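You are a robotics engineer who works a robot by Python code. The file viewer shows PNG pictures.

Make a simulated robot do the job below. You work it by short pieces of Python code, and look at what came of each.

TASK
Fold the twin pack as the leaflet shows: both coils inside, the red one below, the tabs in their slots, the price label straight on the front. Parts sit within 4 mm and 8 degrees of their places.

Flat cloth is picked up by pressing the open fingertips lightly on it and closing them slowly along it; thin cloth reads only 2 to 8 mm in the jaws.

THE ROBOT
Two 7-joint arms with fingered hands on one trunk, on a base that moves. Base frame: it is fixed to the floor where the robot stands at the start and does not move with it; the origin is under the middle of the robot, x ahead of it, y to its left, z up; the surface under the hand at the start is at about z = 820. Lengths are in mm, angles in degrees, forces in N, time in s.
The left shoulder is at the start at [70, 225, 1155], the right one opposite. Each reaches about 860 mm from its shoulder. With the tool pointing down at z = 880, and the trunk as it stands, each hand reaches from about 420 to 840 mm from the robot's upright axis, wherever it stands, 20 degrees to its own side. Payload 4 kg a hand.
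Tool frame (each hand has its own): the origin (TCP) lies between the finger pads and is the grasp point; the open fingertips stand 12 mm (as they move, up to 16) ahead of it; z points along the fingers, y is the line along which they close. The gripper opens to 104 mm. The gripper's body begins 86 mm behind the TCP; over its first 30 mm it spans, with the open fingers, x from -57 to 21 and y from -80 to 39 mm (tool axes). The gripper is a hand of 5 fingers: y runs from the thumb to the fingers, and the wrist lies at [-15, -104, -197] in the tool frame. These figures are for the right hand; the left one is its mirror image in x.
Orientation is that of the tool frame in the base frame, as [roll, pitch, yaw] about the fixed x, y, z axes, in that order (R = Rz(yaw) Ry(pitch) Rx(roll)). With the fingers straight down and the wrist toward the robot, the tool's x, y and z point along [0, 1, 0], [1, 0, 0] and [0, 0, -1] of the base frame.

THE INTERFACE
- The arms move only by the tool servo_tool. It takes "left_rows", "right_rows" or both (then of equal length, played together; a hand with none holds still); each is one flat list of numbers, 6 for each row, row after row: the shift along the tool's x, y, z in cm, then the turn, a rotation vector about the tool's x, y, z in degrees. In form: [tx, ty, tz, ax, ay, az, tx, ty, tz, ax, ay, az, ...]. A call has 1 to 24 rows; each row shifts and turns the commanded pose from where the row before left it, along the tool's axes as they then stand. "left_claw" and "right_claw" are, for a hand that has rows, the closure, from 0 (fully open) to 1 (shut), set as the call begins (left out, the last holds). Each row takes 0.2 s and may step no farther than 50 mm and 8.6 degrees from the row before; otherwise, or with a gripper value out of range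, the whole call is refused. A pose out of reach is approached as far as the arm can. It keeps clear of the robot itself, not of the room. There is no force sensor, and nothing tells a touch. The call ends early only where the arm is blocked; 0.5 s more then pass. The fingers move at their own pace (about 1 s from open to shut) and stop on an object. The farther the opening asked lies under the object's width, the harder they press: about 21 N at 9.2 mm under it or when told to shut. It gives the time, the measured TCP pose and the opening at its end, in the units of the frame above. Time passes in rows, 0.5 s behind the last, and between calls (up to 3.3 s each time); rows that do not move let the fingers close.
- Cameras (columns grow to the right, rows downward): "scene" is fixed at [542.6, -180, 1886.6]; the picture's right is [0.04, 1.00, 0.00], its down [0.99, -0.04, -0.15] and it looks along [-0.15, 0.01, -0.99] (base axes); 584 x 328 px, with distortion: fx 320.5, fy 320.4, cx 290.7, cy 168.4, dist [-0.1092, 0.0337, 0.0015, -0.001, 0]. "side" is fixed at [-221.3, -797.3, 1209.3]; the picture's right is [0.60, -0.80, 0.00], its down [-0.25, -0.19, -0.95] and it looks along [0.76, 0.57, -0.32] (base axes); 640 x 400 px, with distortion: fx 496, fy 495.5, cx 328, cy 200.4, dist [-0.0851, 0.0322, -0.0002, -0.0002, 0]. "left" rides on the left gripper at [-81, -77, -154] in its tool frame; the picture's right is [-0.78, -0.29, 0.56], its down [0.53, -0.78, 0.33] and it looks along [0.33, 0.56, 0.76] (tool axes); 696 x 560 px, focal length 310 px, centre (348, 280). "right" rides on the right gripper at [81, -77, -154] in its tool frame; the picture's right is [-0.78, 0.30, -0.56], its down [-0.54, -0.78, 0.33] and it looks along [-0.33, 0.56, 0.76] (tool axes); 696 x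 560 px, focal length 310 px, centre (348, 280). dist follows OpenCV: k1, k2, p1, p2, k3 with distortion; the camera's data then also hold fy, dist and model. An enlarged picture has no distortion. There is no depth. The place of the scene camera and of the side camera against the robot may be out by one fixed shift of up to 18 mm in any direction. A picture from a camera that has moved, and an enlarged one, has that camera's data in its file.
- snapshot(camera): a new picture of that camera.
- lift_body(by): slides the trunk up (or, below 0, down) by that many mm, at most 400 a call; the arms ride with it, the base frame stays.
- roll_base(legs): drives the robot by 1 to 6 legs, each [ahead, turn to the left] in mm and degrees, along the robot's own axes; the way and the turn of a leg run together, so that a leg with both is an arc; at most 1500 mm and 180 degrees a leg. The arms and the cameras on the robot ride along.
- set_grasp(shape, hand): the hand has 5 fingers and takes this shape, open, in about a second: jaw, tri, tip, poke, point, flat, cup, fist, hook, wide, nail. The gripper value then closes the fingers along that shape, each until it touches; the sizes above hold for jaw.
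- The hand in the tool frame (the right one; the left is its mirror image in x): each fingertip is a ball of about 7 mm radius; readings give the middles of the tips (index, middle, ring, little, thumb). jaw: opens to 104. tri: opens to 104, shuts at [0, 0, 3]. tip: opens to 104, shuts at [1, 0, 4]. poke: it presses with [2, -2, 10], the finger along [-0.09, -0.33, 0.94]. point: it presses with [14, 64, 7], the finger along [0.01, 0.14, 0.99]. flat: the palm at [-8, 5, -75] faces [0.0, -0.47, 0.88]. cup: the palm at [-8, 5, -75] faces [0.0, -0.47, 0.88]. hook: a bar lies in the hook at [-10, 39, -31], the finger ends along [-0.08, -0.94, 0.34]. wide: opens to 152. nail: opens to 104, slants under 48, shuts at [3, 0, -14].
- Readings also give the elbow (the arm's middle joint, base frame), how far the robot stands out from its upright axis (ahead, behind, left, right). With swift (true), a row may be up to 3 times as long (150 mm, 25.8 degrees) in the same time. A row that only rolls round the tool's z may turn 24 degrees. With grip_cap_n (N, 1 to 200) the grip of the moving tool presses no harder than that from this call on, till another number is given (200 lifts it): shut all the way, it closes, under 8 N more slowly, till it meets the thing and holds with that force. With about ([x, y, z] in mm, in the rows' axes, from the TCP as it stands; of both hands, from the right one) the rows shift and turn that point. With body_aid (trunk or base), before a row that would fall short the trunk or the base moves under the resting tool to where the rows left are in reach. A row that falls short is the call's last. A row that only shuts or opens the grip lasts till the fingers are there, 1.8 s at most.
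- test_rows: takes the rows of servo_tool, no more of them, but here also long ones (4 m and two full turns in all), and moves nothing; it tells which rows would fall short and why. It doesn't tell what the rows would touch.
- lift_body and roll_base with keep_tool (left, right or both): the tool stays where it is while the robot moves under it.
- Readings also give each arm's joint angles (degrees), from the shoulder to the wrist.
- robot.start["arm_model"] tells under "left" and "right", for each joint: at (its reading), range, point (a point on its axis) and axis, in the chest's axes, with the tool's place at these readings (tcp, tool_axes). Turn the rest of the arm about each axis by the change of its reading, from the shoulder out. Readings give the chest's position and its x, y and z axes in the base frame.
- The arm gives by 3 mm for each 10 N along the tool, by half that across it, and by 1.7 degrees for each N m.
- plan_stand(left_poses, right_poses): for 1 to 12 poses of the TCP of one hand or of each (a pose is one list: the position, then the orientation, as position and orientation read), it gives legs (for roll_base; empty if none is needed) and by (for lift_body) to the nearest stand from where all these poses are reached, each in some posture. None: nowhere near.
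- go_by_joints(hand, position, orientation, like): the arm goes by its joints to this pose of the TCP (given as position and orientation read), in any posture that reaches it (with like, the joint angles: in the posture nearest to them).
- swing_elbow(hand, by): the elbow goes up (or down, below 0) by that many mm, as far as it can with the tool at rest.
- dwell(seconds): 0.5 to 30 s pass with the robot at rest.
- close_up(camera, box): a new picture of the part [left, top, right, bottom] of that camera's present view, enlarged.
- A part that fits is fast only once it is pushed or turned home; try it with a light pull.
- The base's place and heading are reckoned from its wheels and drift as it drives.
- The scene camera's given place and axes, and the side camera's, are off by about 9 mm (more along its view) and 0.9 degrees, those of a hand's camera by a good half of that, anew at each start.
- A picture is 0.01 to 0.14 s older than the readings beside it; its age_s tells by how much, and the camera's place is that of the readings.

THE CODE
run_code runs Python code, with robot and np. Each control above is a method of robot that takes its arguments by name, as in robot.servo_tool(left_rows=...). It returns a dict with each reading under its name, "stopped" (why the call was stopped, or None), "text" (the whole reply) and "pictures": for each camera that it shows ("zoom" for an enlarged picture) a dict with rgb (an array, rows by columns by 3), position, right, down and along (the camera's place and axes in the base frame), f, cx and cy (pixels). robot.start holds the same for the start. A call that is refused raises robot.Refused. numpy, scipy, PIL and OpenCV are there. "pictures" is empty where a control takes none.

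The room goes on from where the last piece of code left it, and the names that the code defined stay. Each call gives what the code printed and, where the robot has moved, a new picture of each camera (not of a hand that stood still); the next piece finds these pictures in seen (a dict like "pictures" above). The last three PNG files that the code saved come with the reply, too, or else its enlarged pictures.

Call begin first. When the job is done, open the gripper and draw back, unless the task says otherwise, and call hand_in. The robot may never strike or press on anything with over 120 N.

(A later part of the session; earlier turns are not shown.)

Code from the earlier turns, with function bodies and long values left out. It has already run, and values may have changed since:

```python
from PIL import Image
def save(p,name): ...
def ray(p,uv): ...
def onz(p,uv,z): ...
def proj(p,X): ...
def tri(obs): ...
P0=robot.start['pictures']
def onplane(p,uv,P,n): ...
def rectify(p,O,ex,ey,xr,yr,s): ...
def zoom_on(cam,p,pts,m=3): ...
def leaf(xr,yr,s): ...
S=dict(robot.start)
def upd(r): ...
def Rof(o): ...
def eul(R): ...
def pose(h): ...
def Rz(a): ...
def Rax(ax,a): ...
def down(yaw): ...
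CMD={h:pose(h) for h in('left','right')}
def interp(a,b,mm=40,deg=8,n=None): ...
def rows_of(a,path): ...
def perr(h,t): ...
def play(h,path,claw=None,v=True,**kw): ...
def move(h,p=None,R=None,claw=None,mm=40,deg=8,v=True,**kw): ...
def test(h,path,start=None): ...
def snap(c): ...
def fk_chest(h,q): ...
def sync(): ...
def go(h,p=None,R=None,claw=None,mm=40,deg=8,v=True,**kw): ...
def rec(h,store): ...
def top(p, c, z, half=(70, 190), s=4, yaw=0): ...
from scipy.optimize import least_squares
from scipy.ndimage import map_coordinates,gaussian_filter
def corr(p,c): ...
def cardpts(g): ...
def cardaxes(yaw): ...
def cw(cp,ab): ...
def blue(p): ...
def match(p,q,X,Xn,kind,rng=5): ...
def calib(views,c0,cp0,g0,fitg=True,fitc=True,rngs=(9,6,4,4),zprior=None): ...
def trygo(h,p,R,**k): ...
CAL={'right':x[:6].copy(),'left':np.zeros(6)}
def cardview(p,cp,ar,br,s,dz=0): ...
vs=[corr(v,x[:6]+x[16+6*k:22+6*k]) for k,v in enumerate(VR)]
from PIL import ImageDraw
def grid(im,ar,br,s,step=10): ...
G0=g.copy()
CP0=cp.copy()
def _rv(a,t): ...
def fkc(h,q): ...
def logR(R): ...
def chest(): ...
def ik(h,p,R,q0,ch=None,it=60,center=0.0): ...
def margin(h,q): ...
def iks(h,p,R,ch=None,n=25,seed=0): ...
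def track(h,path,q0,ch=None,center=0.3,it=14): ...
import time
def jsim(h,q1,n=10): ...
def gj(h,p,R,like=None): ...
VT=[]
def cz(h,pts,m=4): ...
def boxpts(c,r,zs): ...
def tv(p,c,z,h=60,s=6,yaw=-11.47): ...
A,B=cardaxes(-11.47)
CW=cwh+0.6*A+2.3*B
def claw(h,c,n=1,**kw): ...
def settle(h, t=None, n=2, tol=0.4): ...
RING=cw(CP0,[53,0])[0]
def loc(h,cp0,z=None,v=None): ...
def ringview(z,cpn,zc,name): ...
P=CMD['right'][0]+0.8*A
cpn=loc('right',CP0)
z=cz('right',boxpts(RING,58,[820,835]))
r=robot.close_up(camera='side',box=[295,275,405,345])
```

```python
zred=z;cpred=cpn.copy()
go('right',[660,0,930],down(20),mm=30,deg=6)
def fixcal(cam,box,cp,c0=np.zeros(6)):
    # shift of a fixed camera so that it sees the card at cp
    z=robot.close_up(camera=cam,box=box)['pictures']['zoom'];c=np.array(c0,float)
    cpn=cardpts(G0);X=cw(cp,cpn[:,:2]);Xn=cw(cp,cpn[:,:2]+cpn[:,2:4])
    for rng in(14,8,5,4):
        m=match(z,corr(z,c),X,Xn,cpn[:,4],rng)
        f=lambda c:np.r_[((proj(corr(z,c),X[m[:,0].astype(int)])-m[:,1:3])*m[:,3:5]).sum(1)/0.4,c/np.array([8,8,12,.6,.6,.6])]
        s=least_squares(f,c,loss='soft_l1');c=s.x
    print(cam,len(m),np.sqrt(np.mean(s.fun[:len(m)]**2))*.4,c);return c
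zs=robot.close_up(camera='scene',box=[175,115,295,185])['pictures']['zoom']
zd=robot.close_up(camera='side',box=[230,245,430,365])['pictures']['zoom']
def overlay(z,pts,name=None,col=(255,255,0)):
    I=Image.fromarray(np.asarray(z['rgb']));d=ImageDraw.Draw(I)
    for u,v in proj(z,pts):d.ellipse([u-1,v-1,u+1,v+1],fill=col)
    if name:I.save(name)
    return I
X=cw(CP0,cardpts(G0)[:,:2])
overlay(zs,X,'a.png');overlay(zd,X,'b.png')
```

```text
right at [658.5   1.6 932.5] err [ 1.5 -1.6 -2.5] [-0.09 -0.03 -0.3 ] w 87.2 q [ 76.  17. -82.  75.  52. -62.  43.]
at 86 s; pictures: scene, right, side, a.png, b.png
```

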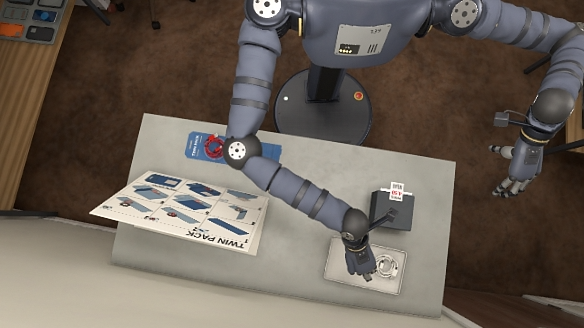

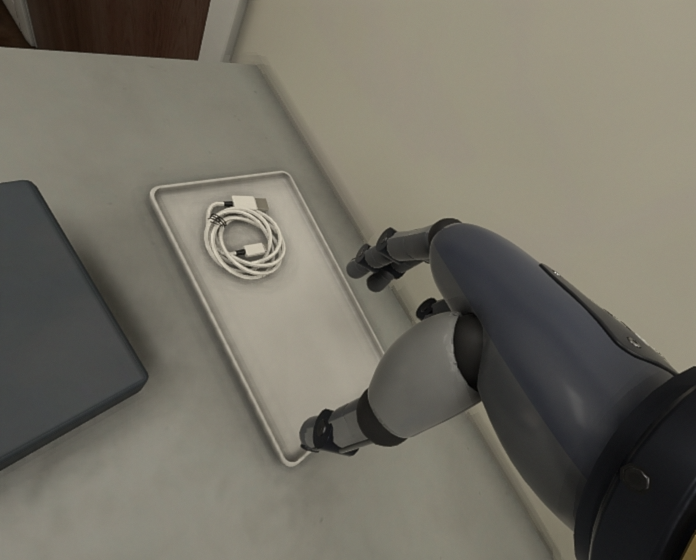

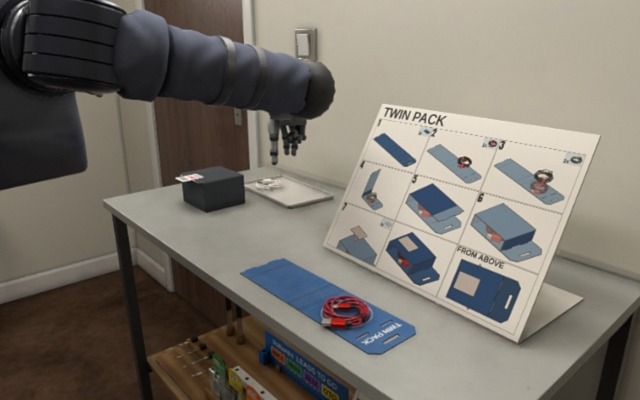

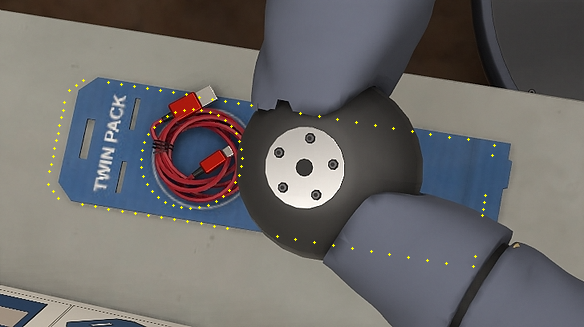

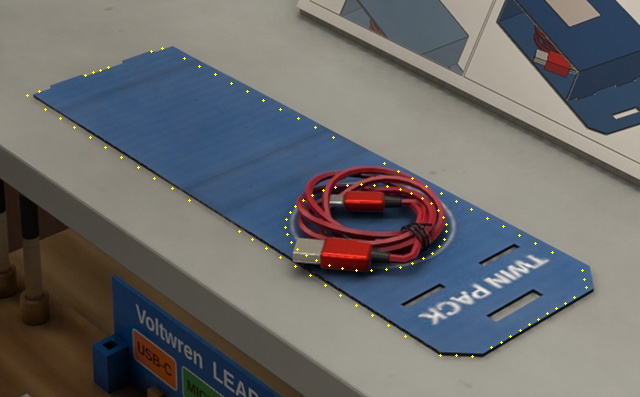

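```python
CAL['scene']=fixcal('scene',[175,115,295,185],CP0,[-7,2,0,0,0,0])
CAL['side']=fixcal('side',[230,245,430,365],CP0,[-4,0,0,0,0,0])
def fz(cam,pts,m=3):
    return corr(zoom_on(cam,corr(P0[cam],CAL[cam]),pts,m),CAL[cam])
z1=fz('scene',boxpts(RING,70,[820,835]));z2=fz('side',boxpts(RING,60,[820,835]))
ringview(z1,CP0,827.5,'a.png');ringview(z2,CP0,827.5,'b.png')
```

```text
scene 47 0.04801854374824259 [-3.47  0.12 15.12  0.02 -0.44 -0.08]
side 8 0.18984034665438626 [-2.72 -0.24 -3.1   0.03  0.04  0.32]
at 86 s; pictures: a.png, b.png
```

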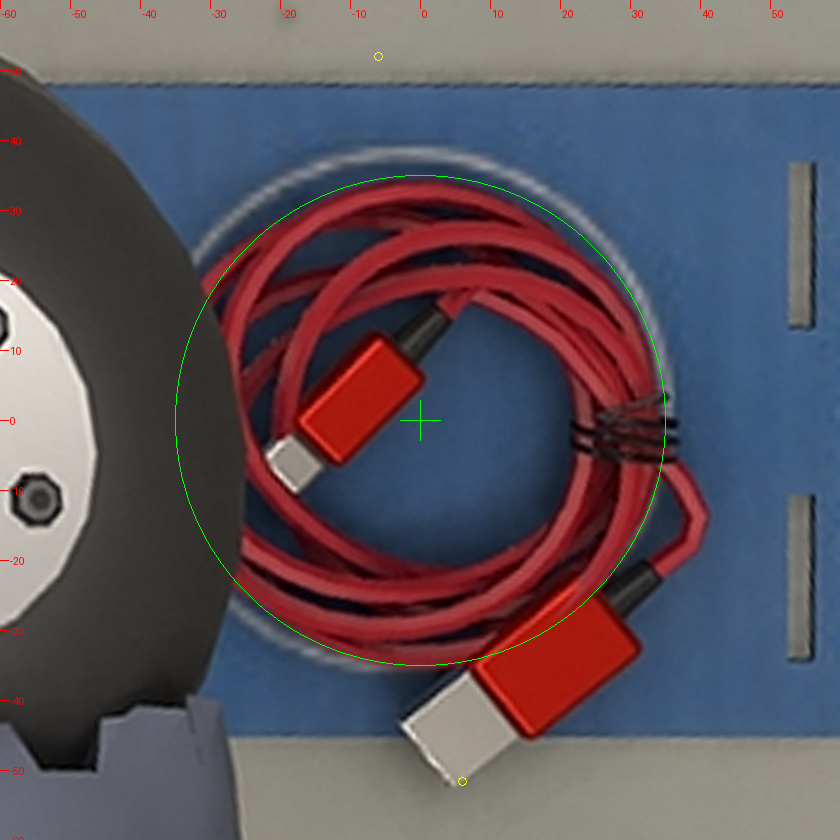

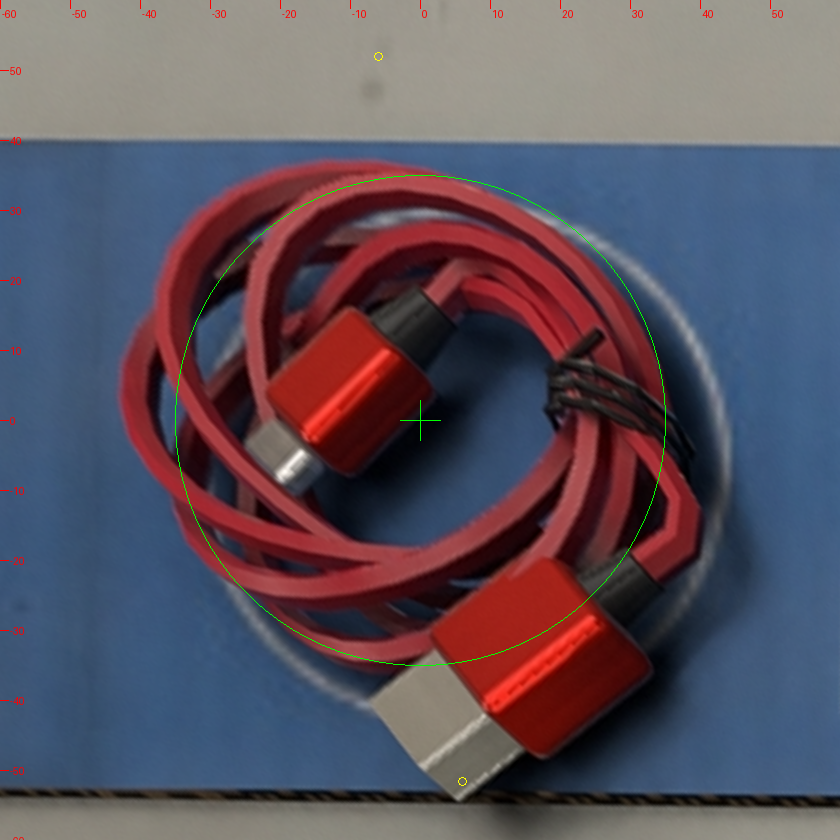

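```python
def match(p,q,X,Xn,kind,rng=5):
    b,rd=blue(p);uv=proj(q,X);un=proj(q,Xn)-uv;un/=np.linalg.norm(un,axis=1)[:,None]
    dep=(X-q['position'])@q['along']
    out=[];ts=np.arange(-rng,rng+.01,0.25);H,W=b.shape
    for i in range(len(X)):
        P=uv[i]+ts[:,None]*un[i]
        if dep[i]<20 or P[:,0].min()<2 or P[:,1].min()<2 or P[:,0].max()>W-3 or P[:,1].max()>H-3:continue
        s=map_coordinates(b,[P[:,1],P[:,0]],order=1)
        if kind[i]==0:
            if s[:4].mean()<25 or s[-4:].mean()>5 or s[-4:].mean()<-45:continue
            rr=map_coordinates(rd,[P[:,1],P[:,0]],order=1)
            if rr[-4:].mean()<85 and not ANYBG:continue
            g=-np.gradient(s);k=g.argmax();w=np.clip(g-g.max()*0.4,0,None);t=(w*ts).sum()/w.sum()
        else:
            if s[:3].mean()<25 or s[-3:].mean()<25:continue
            s=map_coordinates(rd,[P[:,1],P[:,0]],order=1)
            if s.max()-s.min()<35:continue
            w=np.clip(s-(s.max()+s.min())/2,0,None);t=(w*ts).sum()/w.sum()
        out.append((i,*(uv[i]+t*un[i]),*un[i]))
    return np.array(out).reshape(-1,5)
ANYBG=False
CAL['side']=fixcal('side',[230,245,430,365],CP0,CAL['side'])
# table edge in card frame
A,B=cardaxes(CP0[3])
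for k,uv in((2,(129,20)),(2,(129,540)),(4,(5,276)),(4,(400,236))):
    X=onz(vs[k],uv,819.3)-CP0[:3];print(X@A,X@B)
go('right',[480,-170,1000],down(25),mm=35,deg=6)
go('right',[400,-330,1000],down(50),mm=35,deg=6)
upd(robot.set_grasp(shape='tri',hand='left'))
print(test('left',[(np.array([650,150,1000.]),down(-15)),(np.array([CW[0],CW[1],900.]),down(-40)),(np.array([CW[0],CW[1],835.]),down(-40))]))
```

```text
side 36 0.14157063646121848 [11.31 10.13  1.52  0.75 -0.89  0.93]
-228.79869745804532 -88.41439665905622
150.783639691117 -86.00635470103853
211.49004295380132 -85.71764697277541
-112.71657495682294 -87.04339372900715
right at [ 479.6 -169.1 1000.6] err [ 0.4 -0.9 -0.6] [ 0.05  0.13 -0.1 ] w 87.2 q [ 76.  60. -75. 127.  61. -69.  44.]
right at [ 398.9 -330.9 1001.6] err [ 1.1  0.9 -1.6] [-0.59  0.23 -0.2 ] w 87.2 q [ 70.  95. -72. 124. 106. -53. -27.]
every row is in reach
left fingertips at the last pose, as now bent (base frame): [[749.0, 59.0, 833.0], [761.0, 71.0, 832.0], [720.0, 126.0, 887.0], [726.0, 135.0, 891.0], [665.0, 140.0, 834.0]]
at 90 s; pictures: scene, right, side, 177_zoom.png
```

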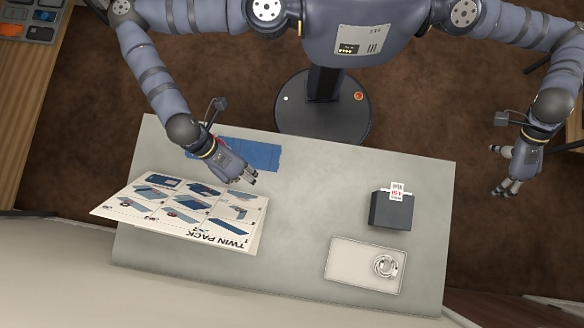

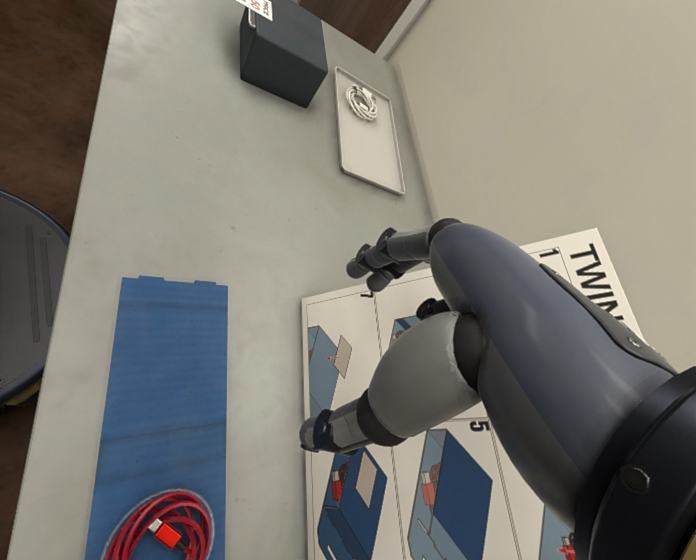

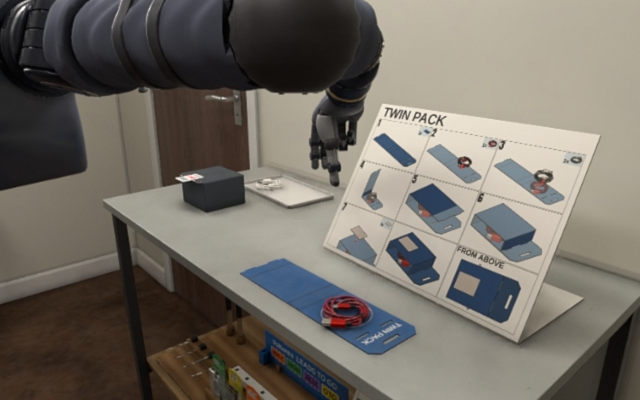

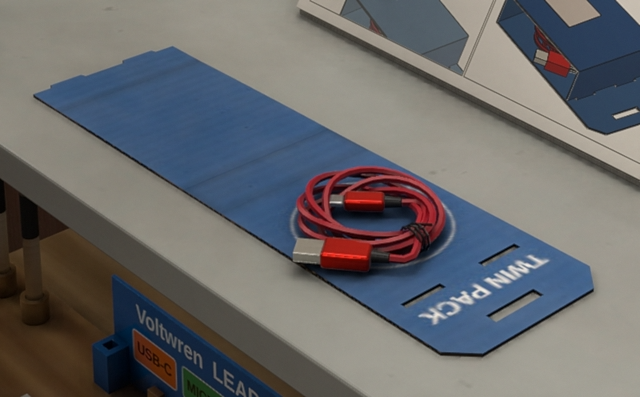

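```python
go('left',[650,150,1010],down(-15),mm=30,deg=6)
VL0=[];rec('left',VL0)
go('left',[CW[0],CW[1],900],down(-37),claw=0.2,mm=25,deg=6)
go('left',[CW[0],CW[1],856],mm=12)
z=cz('left',boxpts(CW,60,[822,850]));Image.fromarray(tv(z,CW,830,65)).save('b.png')
r=robot.close_up(camera='side',box=[230,145,330,210]); save(r['pictures']['zoom'],'c.png')
print(S['left_fingertips'],S['left_elbow'])
```

```text
left at [ 648.5  151.  1011.6] err [ 1.5 -1.  -1.6] [ 0.1  -0.03 -0.1 ] w 102.1 q [ 64.  31. -49.  90.  48. -82.  28.]
left at [709.9 102.2 901.9] err [ 1.39 -0.16 -1.9 ] [-0.02  0.14 -0.2 ] w 82.2 q [ 62.  18. -52.  59.  58. -62.  -9.]
left at [710.5 101.7 857.6] err [ 0.79  0.34 -1.6 ] [-0.02  0.14 -0.2 ] w 82.2 q [ 60.  17. -54.  55.  58. -56. -11.]
[[-9.4, 49.0, 4.1], [9.4, 49.6, 4.2], [25.0, -8.2, -55.4], [37.1, -8.4, -61.2], [-0.7, -49.0, 2.8]] [350.1, 306.5, 1051.2]
at 96 s; pictures: scene, left, side, b.png, c.png
```

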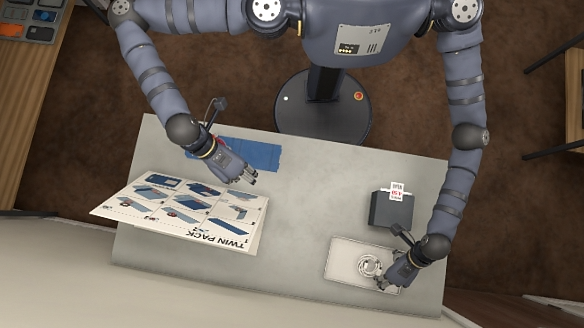

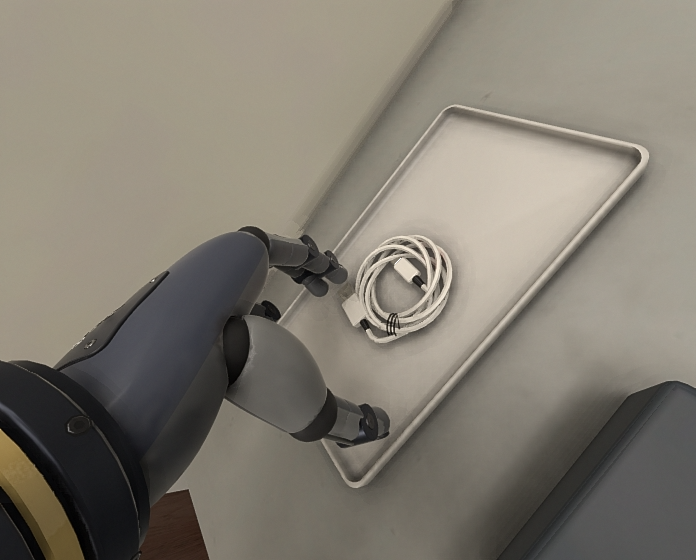

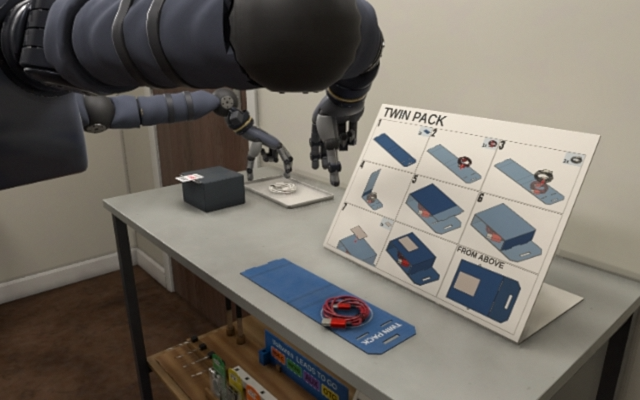

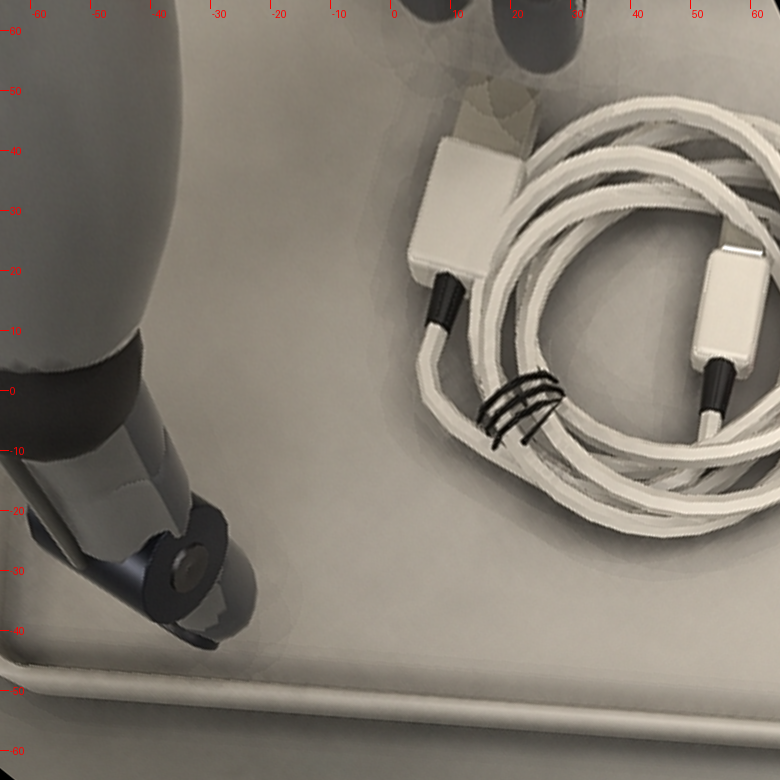

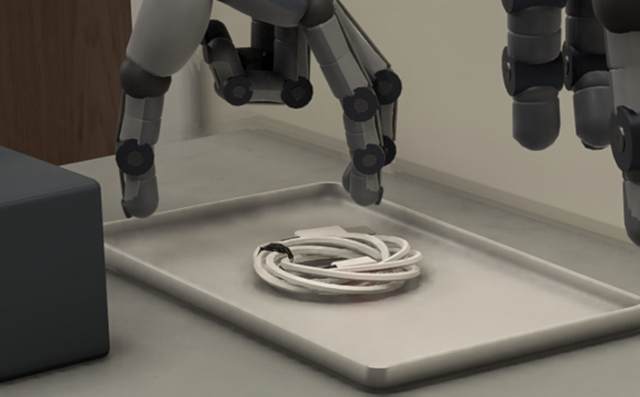

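```python
a=tv(VL0[0],CW,830,110,3)
z1=cz('left',boxpts(CW+47*A+10*B,55,[822,840]))
upd(robot.dwell(seconds=1.5))
z2=cz('left',boxpts(CW+47*A+10*B,55,[822,840]))
Image.fromarray(a).save('a.png')
Image.fromarray(np.hstack([tv(z1,CW+47*A+10*B,830,55),tv(z2,CW+47*A+10*B,830,55)])).save('b.png')
z=fz('scene',boxpts(CW+47*A,130,[820,835]));save(z,'c.png')
```

```text
at 98 s; pictures: scene, side, a.png, b.png, c.png
```

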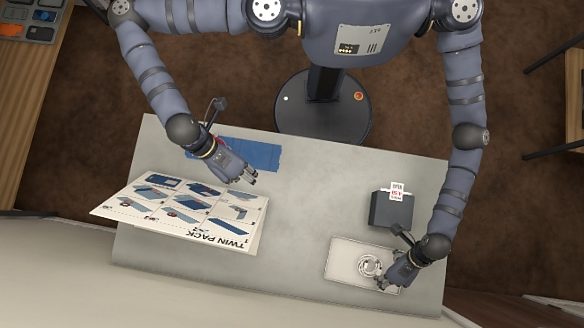

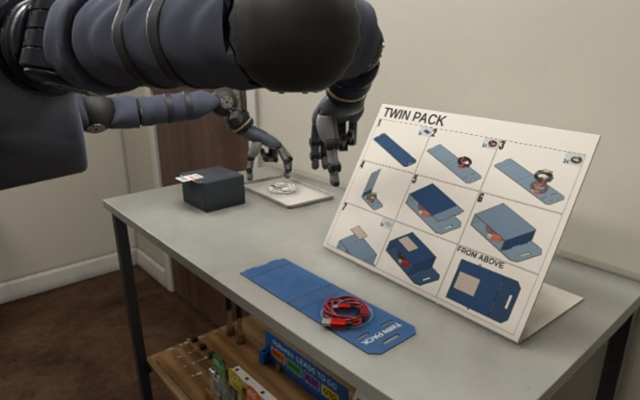

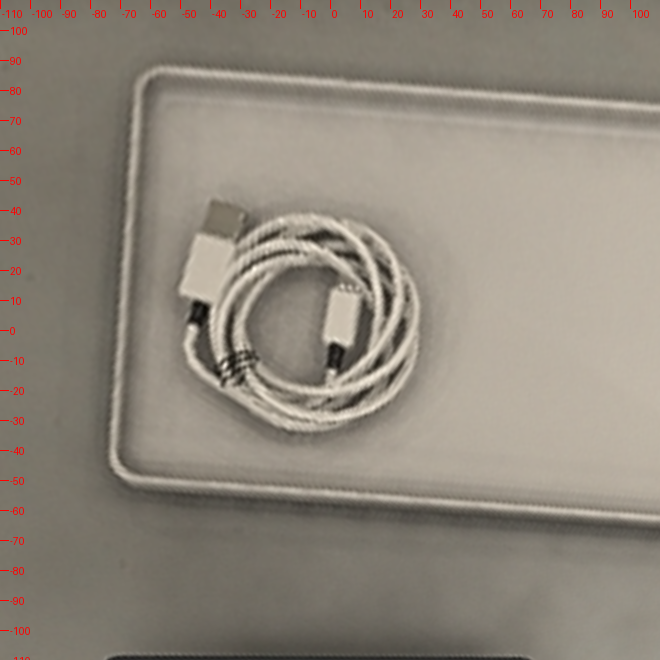

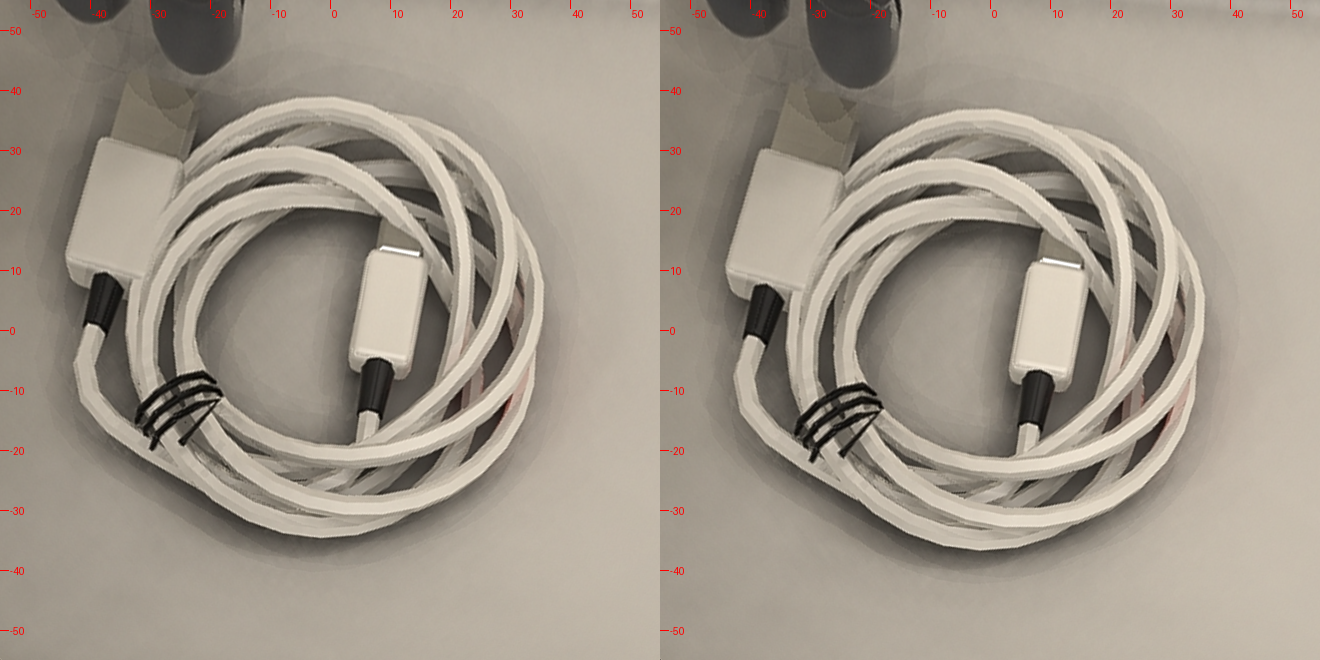

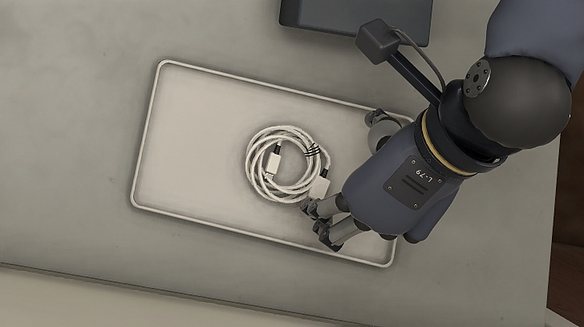

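```python
C0=CW+50*A+10*B
zs=fz('scene',boxpts(C0,140,[820,835]))
def tv2(p,c,z,ar,br,s,yaw=-11.47):
    A,B=cardaxes(yaw);return np.asarray(grid(rectify(p,np.array([c[0],c[1],z]),A,B,ar,br,s),ar,br,s))
ims=[tv2(v,C0,829,(-130,140),(-80,80),4) for v in (zs,corr(VT[0],CAL['right']))]
Image.fromarray(np.vstack(ims)).save('a.png')
```

```text
at 98 s; pictures: a.png
```

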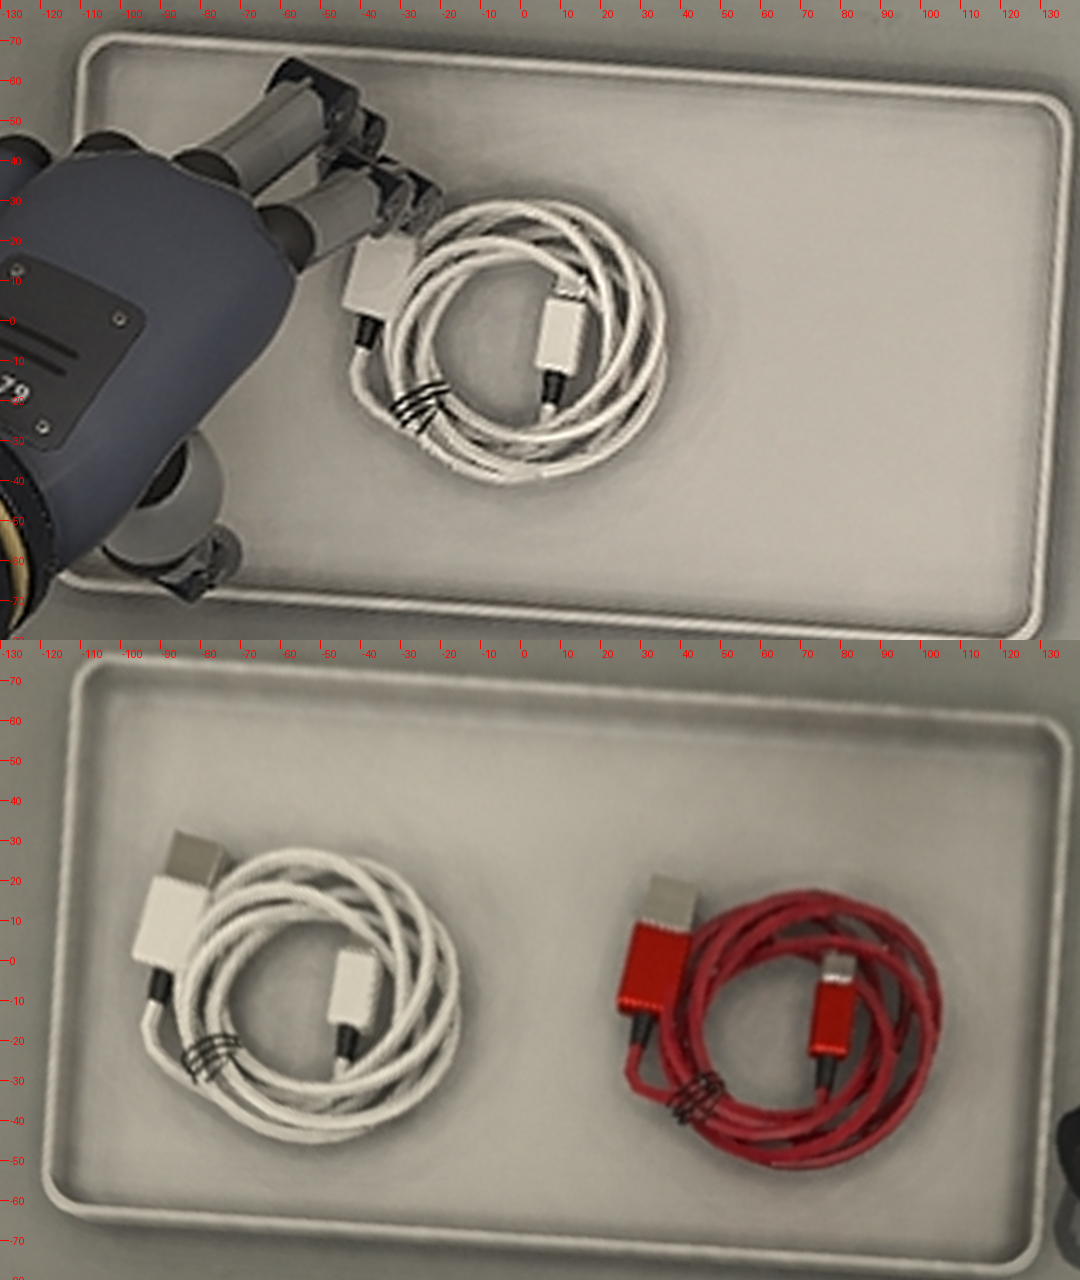

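```python
CW2=C0+0.5*A-2*B
go('left',[CW[0],CW[1],870],mm=12)
go('left',[CW2[0],CW2[1],868],claw=0.16,mm=15)
go('left',[CW2[0],CW2[1],852],mm=8)
z=cz('left',boxpts(CW2,60,[822,850]));Image.fromarray(tv(z,CW2,830,65)).save('b.png')
r=robot.close_up(camera='side',box=[230,145,330,210]); save(r['pictures']['zoom'],'c.png')
```

```text
left at [709.2 103.  871.2] err [ 2.09 -0.96 -1.2 ] [ 0.1  0.3 -0.3] w 82.2 q [ 60.  18. -53.  57.  58. -58. -10.]
left at [707.5  50.6 869.2] err [ 1.59  0.35 -1.2 ] [ 0.1  0.3 -0.3] w 85.8 q [ 61.  12. -55.  55.  54. -57.  -6.]
left at [707.4  50.9 852.2] err [ 1.69  0.05 -0.2 ] [ 0.1  0.3 -0.3] w 85.8 q [ 60.  11. -55.  53.  54. -55.  -7.]
at 101 s; pictures: scene, left, side, b.png, c.png
```

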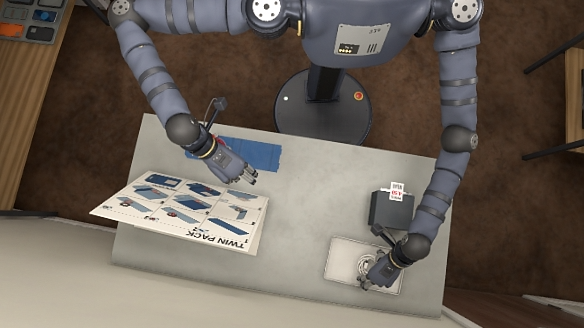

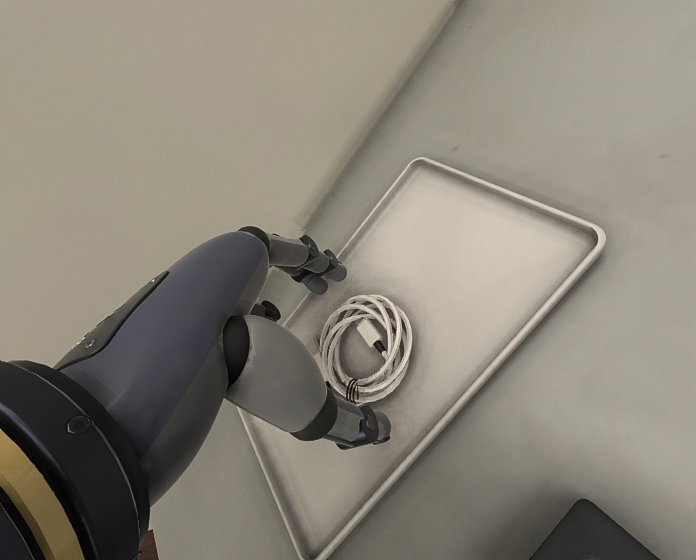

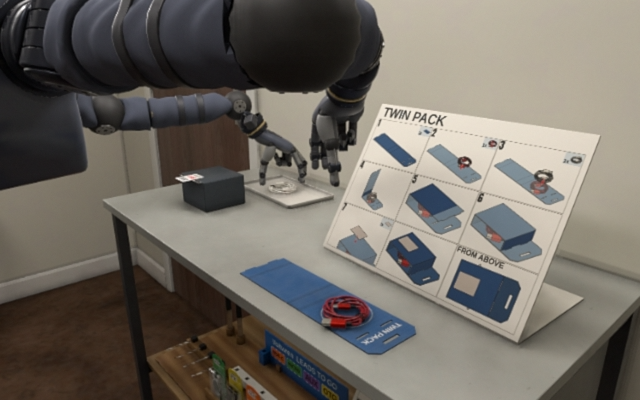

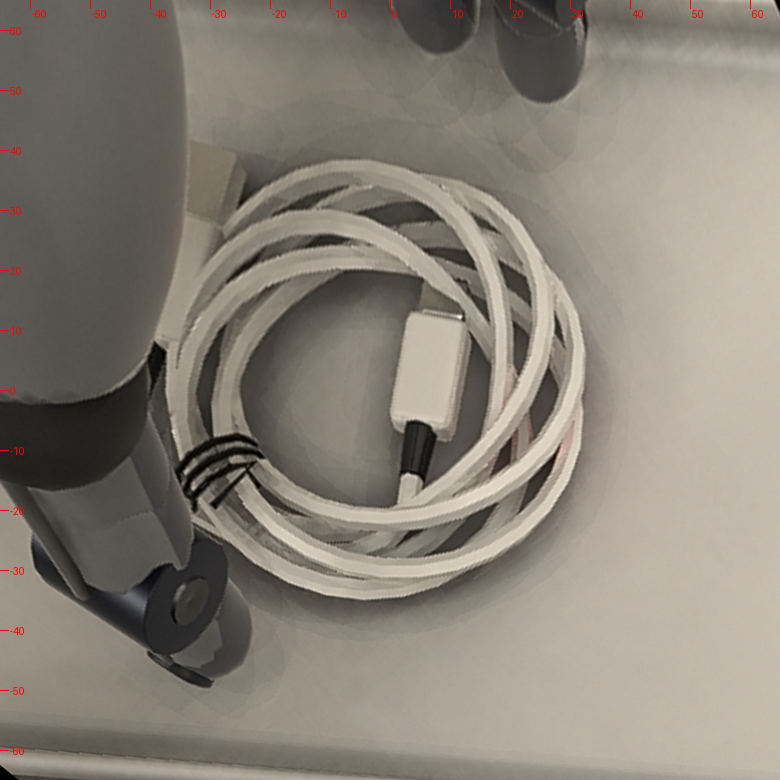

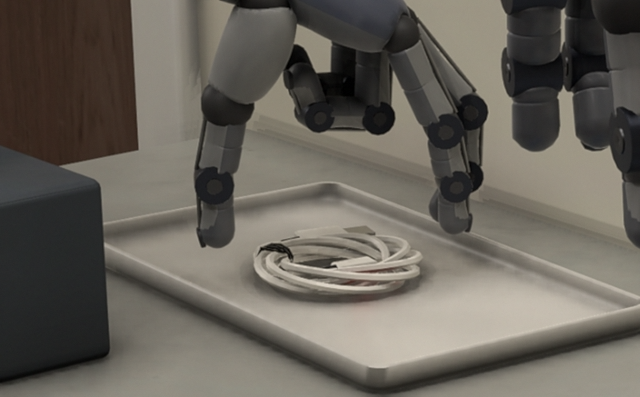

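```python
def tips(h):
    p,R=pose(h);return np.array(S[h+'_fingertips'])@R.T+p
for T in tips('left')[[0,1,4]]:
    X=onz(z,proj(z,T)[0],830)-CW2;print(X@A,X@B)
go('left',[CW2[0]+1,CW2[1],841],mm=6)
go('left',[CW2[0]+1,CW2[1],835],mm=3);print(S['left_fingertips'])
claw('left',1.0,n=8,grip_cap_n=7);print(S['left_gripper_width'],S['left_fingertips'],pose('left')[0])
PGW=pose('left')
go('left',[CW2[0]+1,CW2[1],862],mm=6)
r=robot.close_up(camera='side',box=[230,145,330,210]); save(r['pictures']['zoom'],'c.png')
z=cz('left',boxpts(CW2,60,[845,870]));Image.fromarray(tv(z,CW2,857,65)).save('b.png')
```

```text
28.799940738958075 58.521381773737446
10.220195736175876 66.43469421048326
-28.517068541710383 -41.51027037916765
left at [707.6  51.  842. ] err [ 2.49 -0.05 -1.  ] [ 0.1  0.3 -0.3] w 85.8 q [ 59.  11. -55.  51.  54. -54.  -8.]
left at [709.5  51.3 837. ] err [ 0.59 -0.35 -2.  ] [ 0.1  0.3 -0.3] w 85.8 q [ 59.  10. -55.  50.  54. -53.  -9.]
[[-8.7, 51.1, 3.6], [9.6, 50.8, 4.1], [25.0, -8.2, -55.4], [37.1, -8.4, -61.2], [-0.2, -51.5, 3.6]]
66.3 [[-8.7, 42.2, 3.2], [9.2, 41.0, 3.8], [25.3, -5.9, -65.5], [36.6, -6.3, -70.0], [-0.4, -39.8, 3.2]] [709.6  51.2 837.5]
left at [708.3  51.7 863.3] err [ 1.79 -0.75 -1.3 ] [ 0.16  0.38 -0.3 ] w 66.3 q [ 61.  11. -54.  53.  54. -56.  -6.]
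at 106 s; pictures: scene, left, side, c.png, b.png
```

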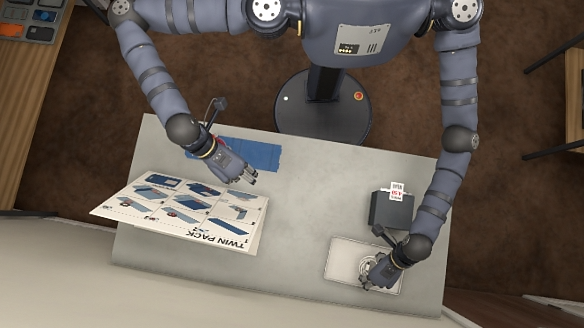

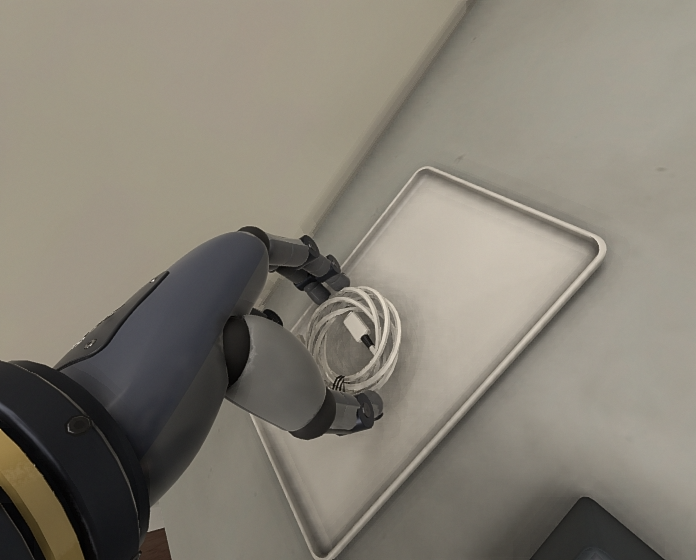

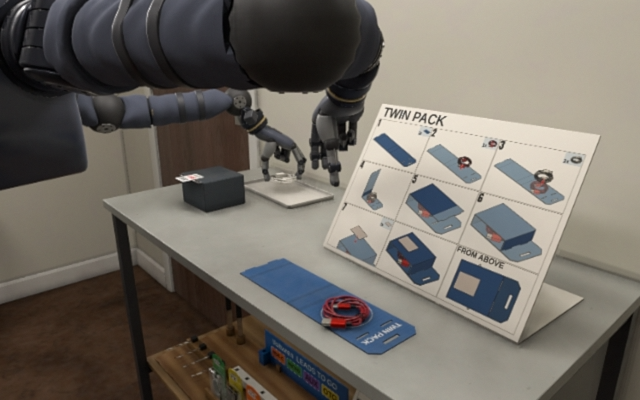

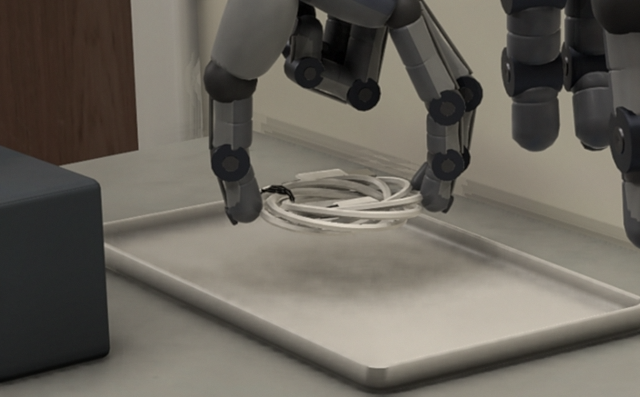

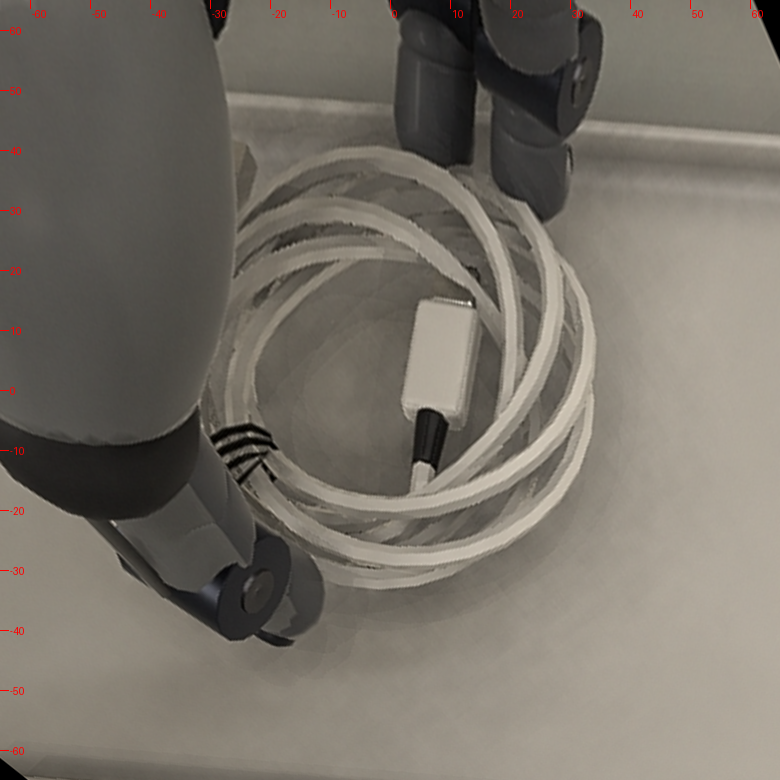

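```python
go('left',[CW2[0],CW2[1],960],mm=15)
Zv=np.array([0,0,1.])
L1,L2,L3=29.0,110.0,26.7
def foldpose(cp,t1,t2,t3,s=13,b=-34,tilt=0,extra=0):
    A,B=cardaxes(cp[3]);d=lambda f:-np.cos(np.radians(f))*A+np.sin(np.radians(f))*Zv
    n=lambda f:np.sin(np.radians(f))*A+np.cos(np.radians(f))*Zv
    f=t1+t2+t3;O=np.array(cp[:3])-0.75*Zv
    P=O+L1*d(t1)+L2*d(t1+t2)+s*d(f)+b*B
    y=-n(f+extra);z=B;R=np.stack([np.cross(y,z),y,z],1)@Rax([0,1,0],tilt)
    return P-R@np.array([0,0,3.5]),R
def chain(keys,n=6):
    o=[np.array(keys[0],float)]
    for k in keys[1:]:
        k=np.array(k,float);p=o[-1];m=max(1,int(np.ceil(max(abs((k-p).sum()),np.abs(k-p).max())/n)))
        o+=[p+(k-p)*i/m for i in range(1,m+1)]
    return o
def moved(cp,t,psi):
    A,B=cardaxes(cp[3]);ring=np.array(cp[:3])+53*A-t*B;A2,_=cardaxes(cp[3]+psi);return np.r_[ring-53*A2,cp[3]+psi]
CP1=moved(CP0,25,12.7);print(CP1)
keys=[(0,0,0),(20,15,5),(90,25,10),(90,60,30),(90,80,90),(90,90,90)]
fp=[foldpose(CP1,*k) for k in chain(keys,15)]
def mkchest(x,y,hd,z): return np.array([x,y,z],float),Rz(hd)
t0=time.time()
for st in [(-380,-330,0,1100),(-380,-330,0,1200),(-350,-200,-20,1100),(-350,-200,-20,1200),(-400,-450,0,1150)]:
    ch=mkchest(*st);mid=len(fp)//2
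    print(st)
    for q,m,el in iks('left',*fp[mid],ch,n=12)[:4]:
        tr=track('left',fp[mid::-1],q,ch)[::-1]+track('left',fp[mid+1:],q,ch)
        print('  err',round(max(t[1] for t in tr),3),'margin',round(min(margin('left',t[0]) for t in tr)),np.round(tr[0][0]),np.round(tr[-1][0]),'elb',np.round(tr[0][2][3]),np.round(tr[-1][2][3]))
print(time.time()-t0)
```

```text
left at [706.8  50.4 961.2] err [ 2.29  0.55 -1.2 ] [ 0.1  0.3 -0.3] w 66.3 q [ 68.  14. -53.  61.  56. -67.  -1.]
[ 279.42 -379.1   820.72    1.23]
(-380, -330, 0, 1100)
  err 0.179 margin 0 [  8. -23.  -4. 106. -27. -61. 172.] [ 47.   4. -80.  79. -46. -36.   4.] elb [-246. -235.  803.] [ -65. -100.  878.]
(-380, -330, 0, 1200)
(-350, -200, -20, 1100)
  err 0.519 margin 0 [  2. -23.  -1. 114. -47. -60. 172.] [ 43.   5. -72.  79. -47. -51.  -1.] elb [-224. -144.  797.] [ 12. -81. 863.]
(-350, -200, -20, 1200)
(-400, -450, 0, 1150)
  err 0.0 margin 2 [ 12. -21.  15. 102.  -7. -57. 159.] [ 42.  20. -76.  83. -64. -27.  22.] elb [-246. -339.  851.] [-115. -132.  917.]
4.034845590591431
at 108 s; pictures: scene, left, side
```

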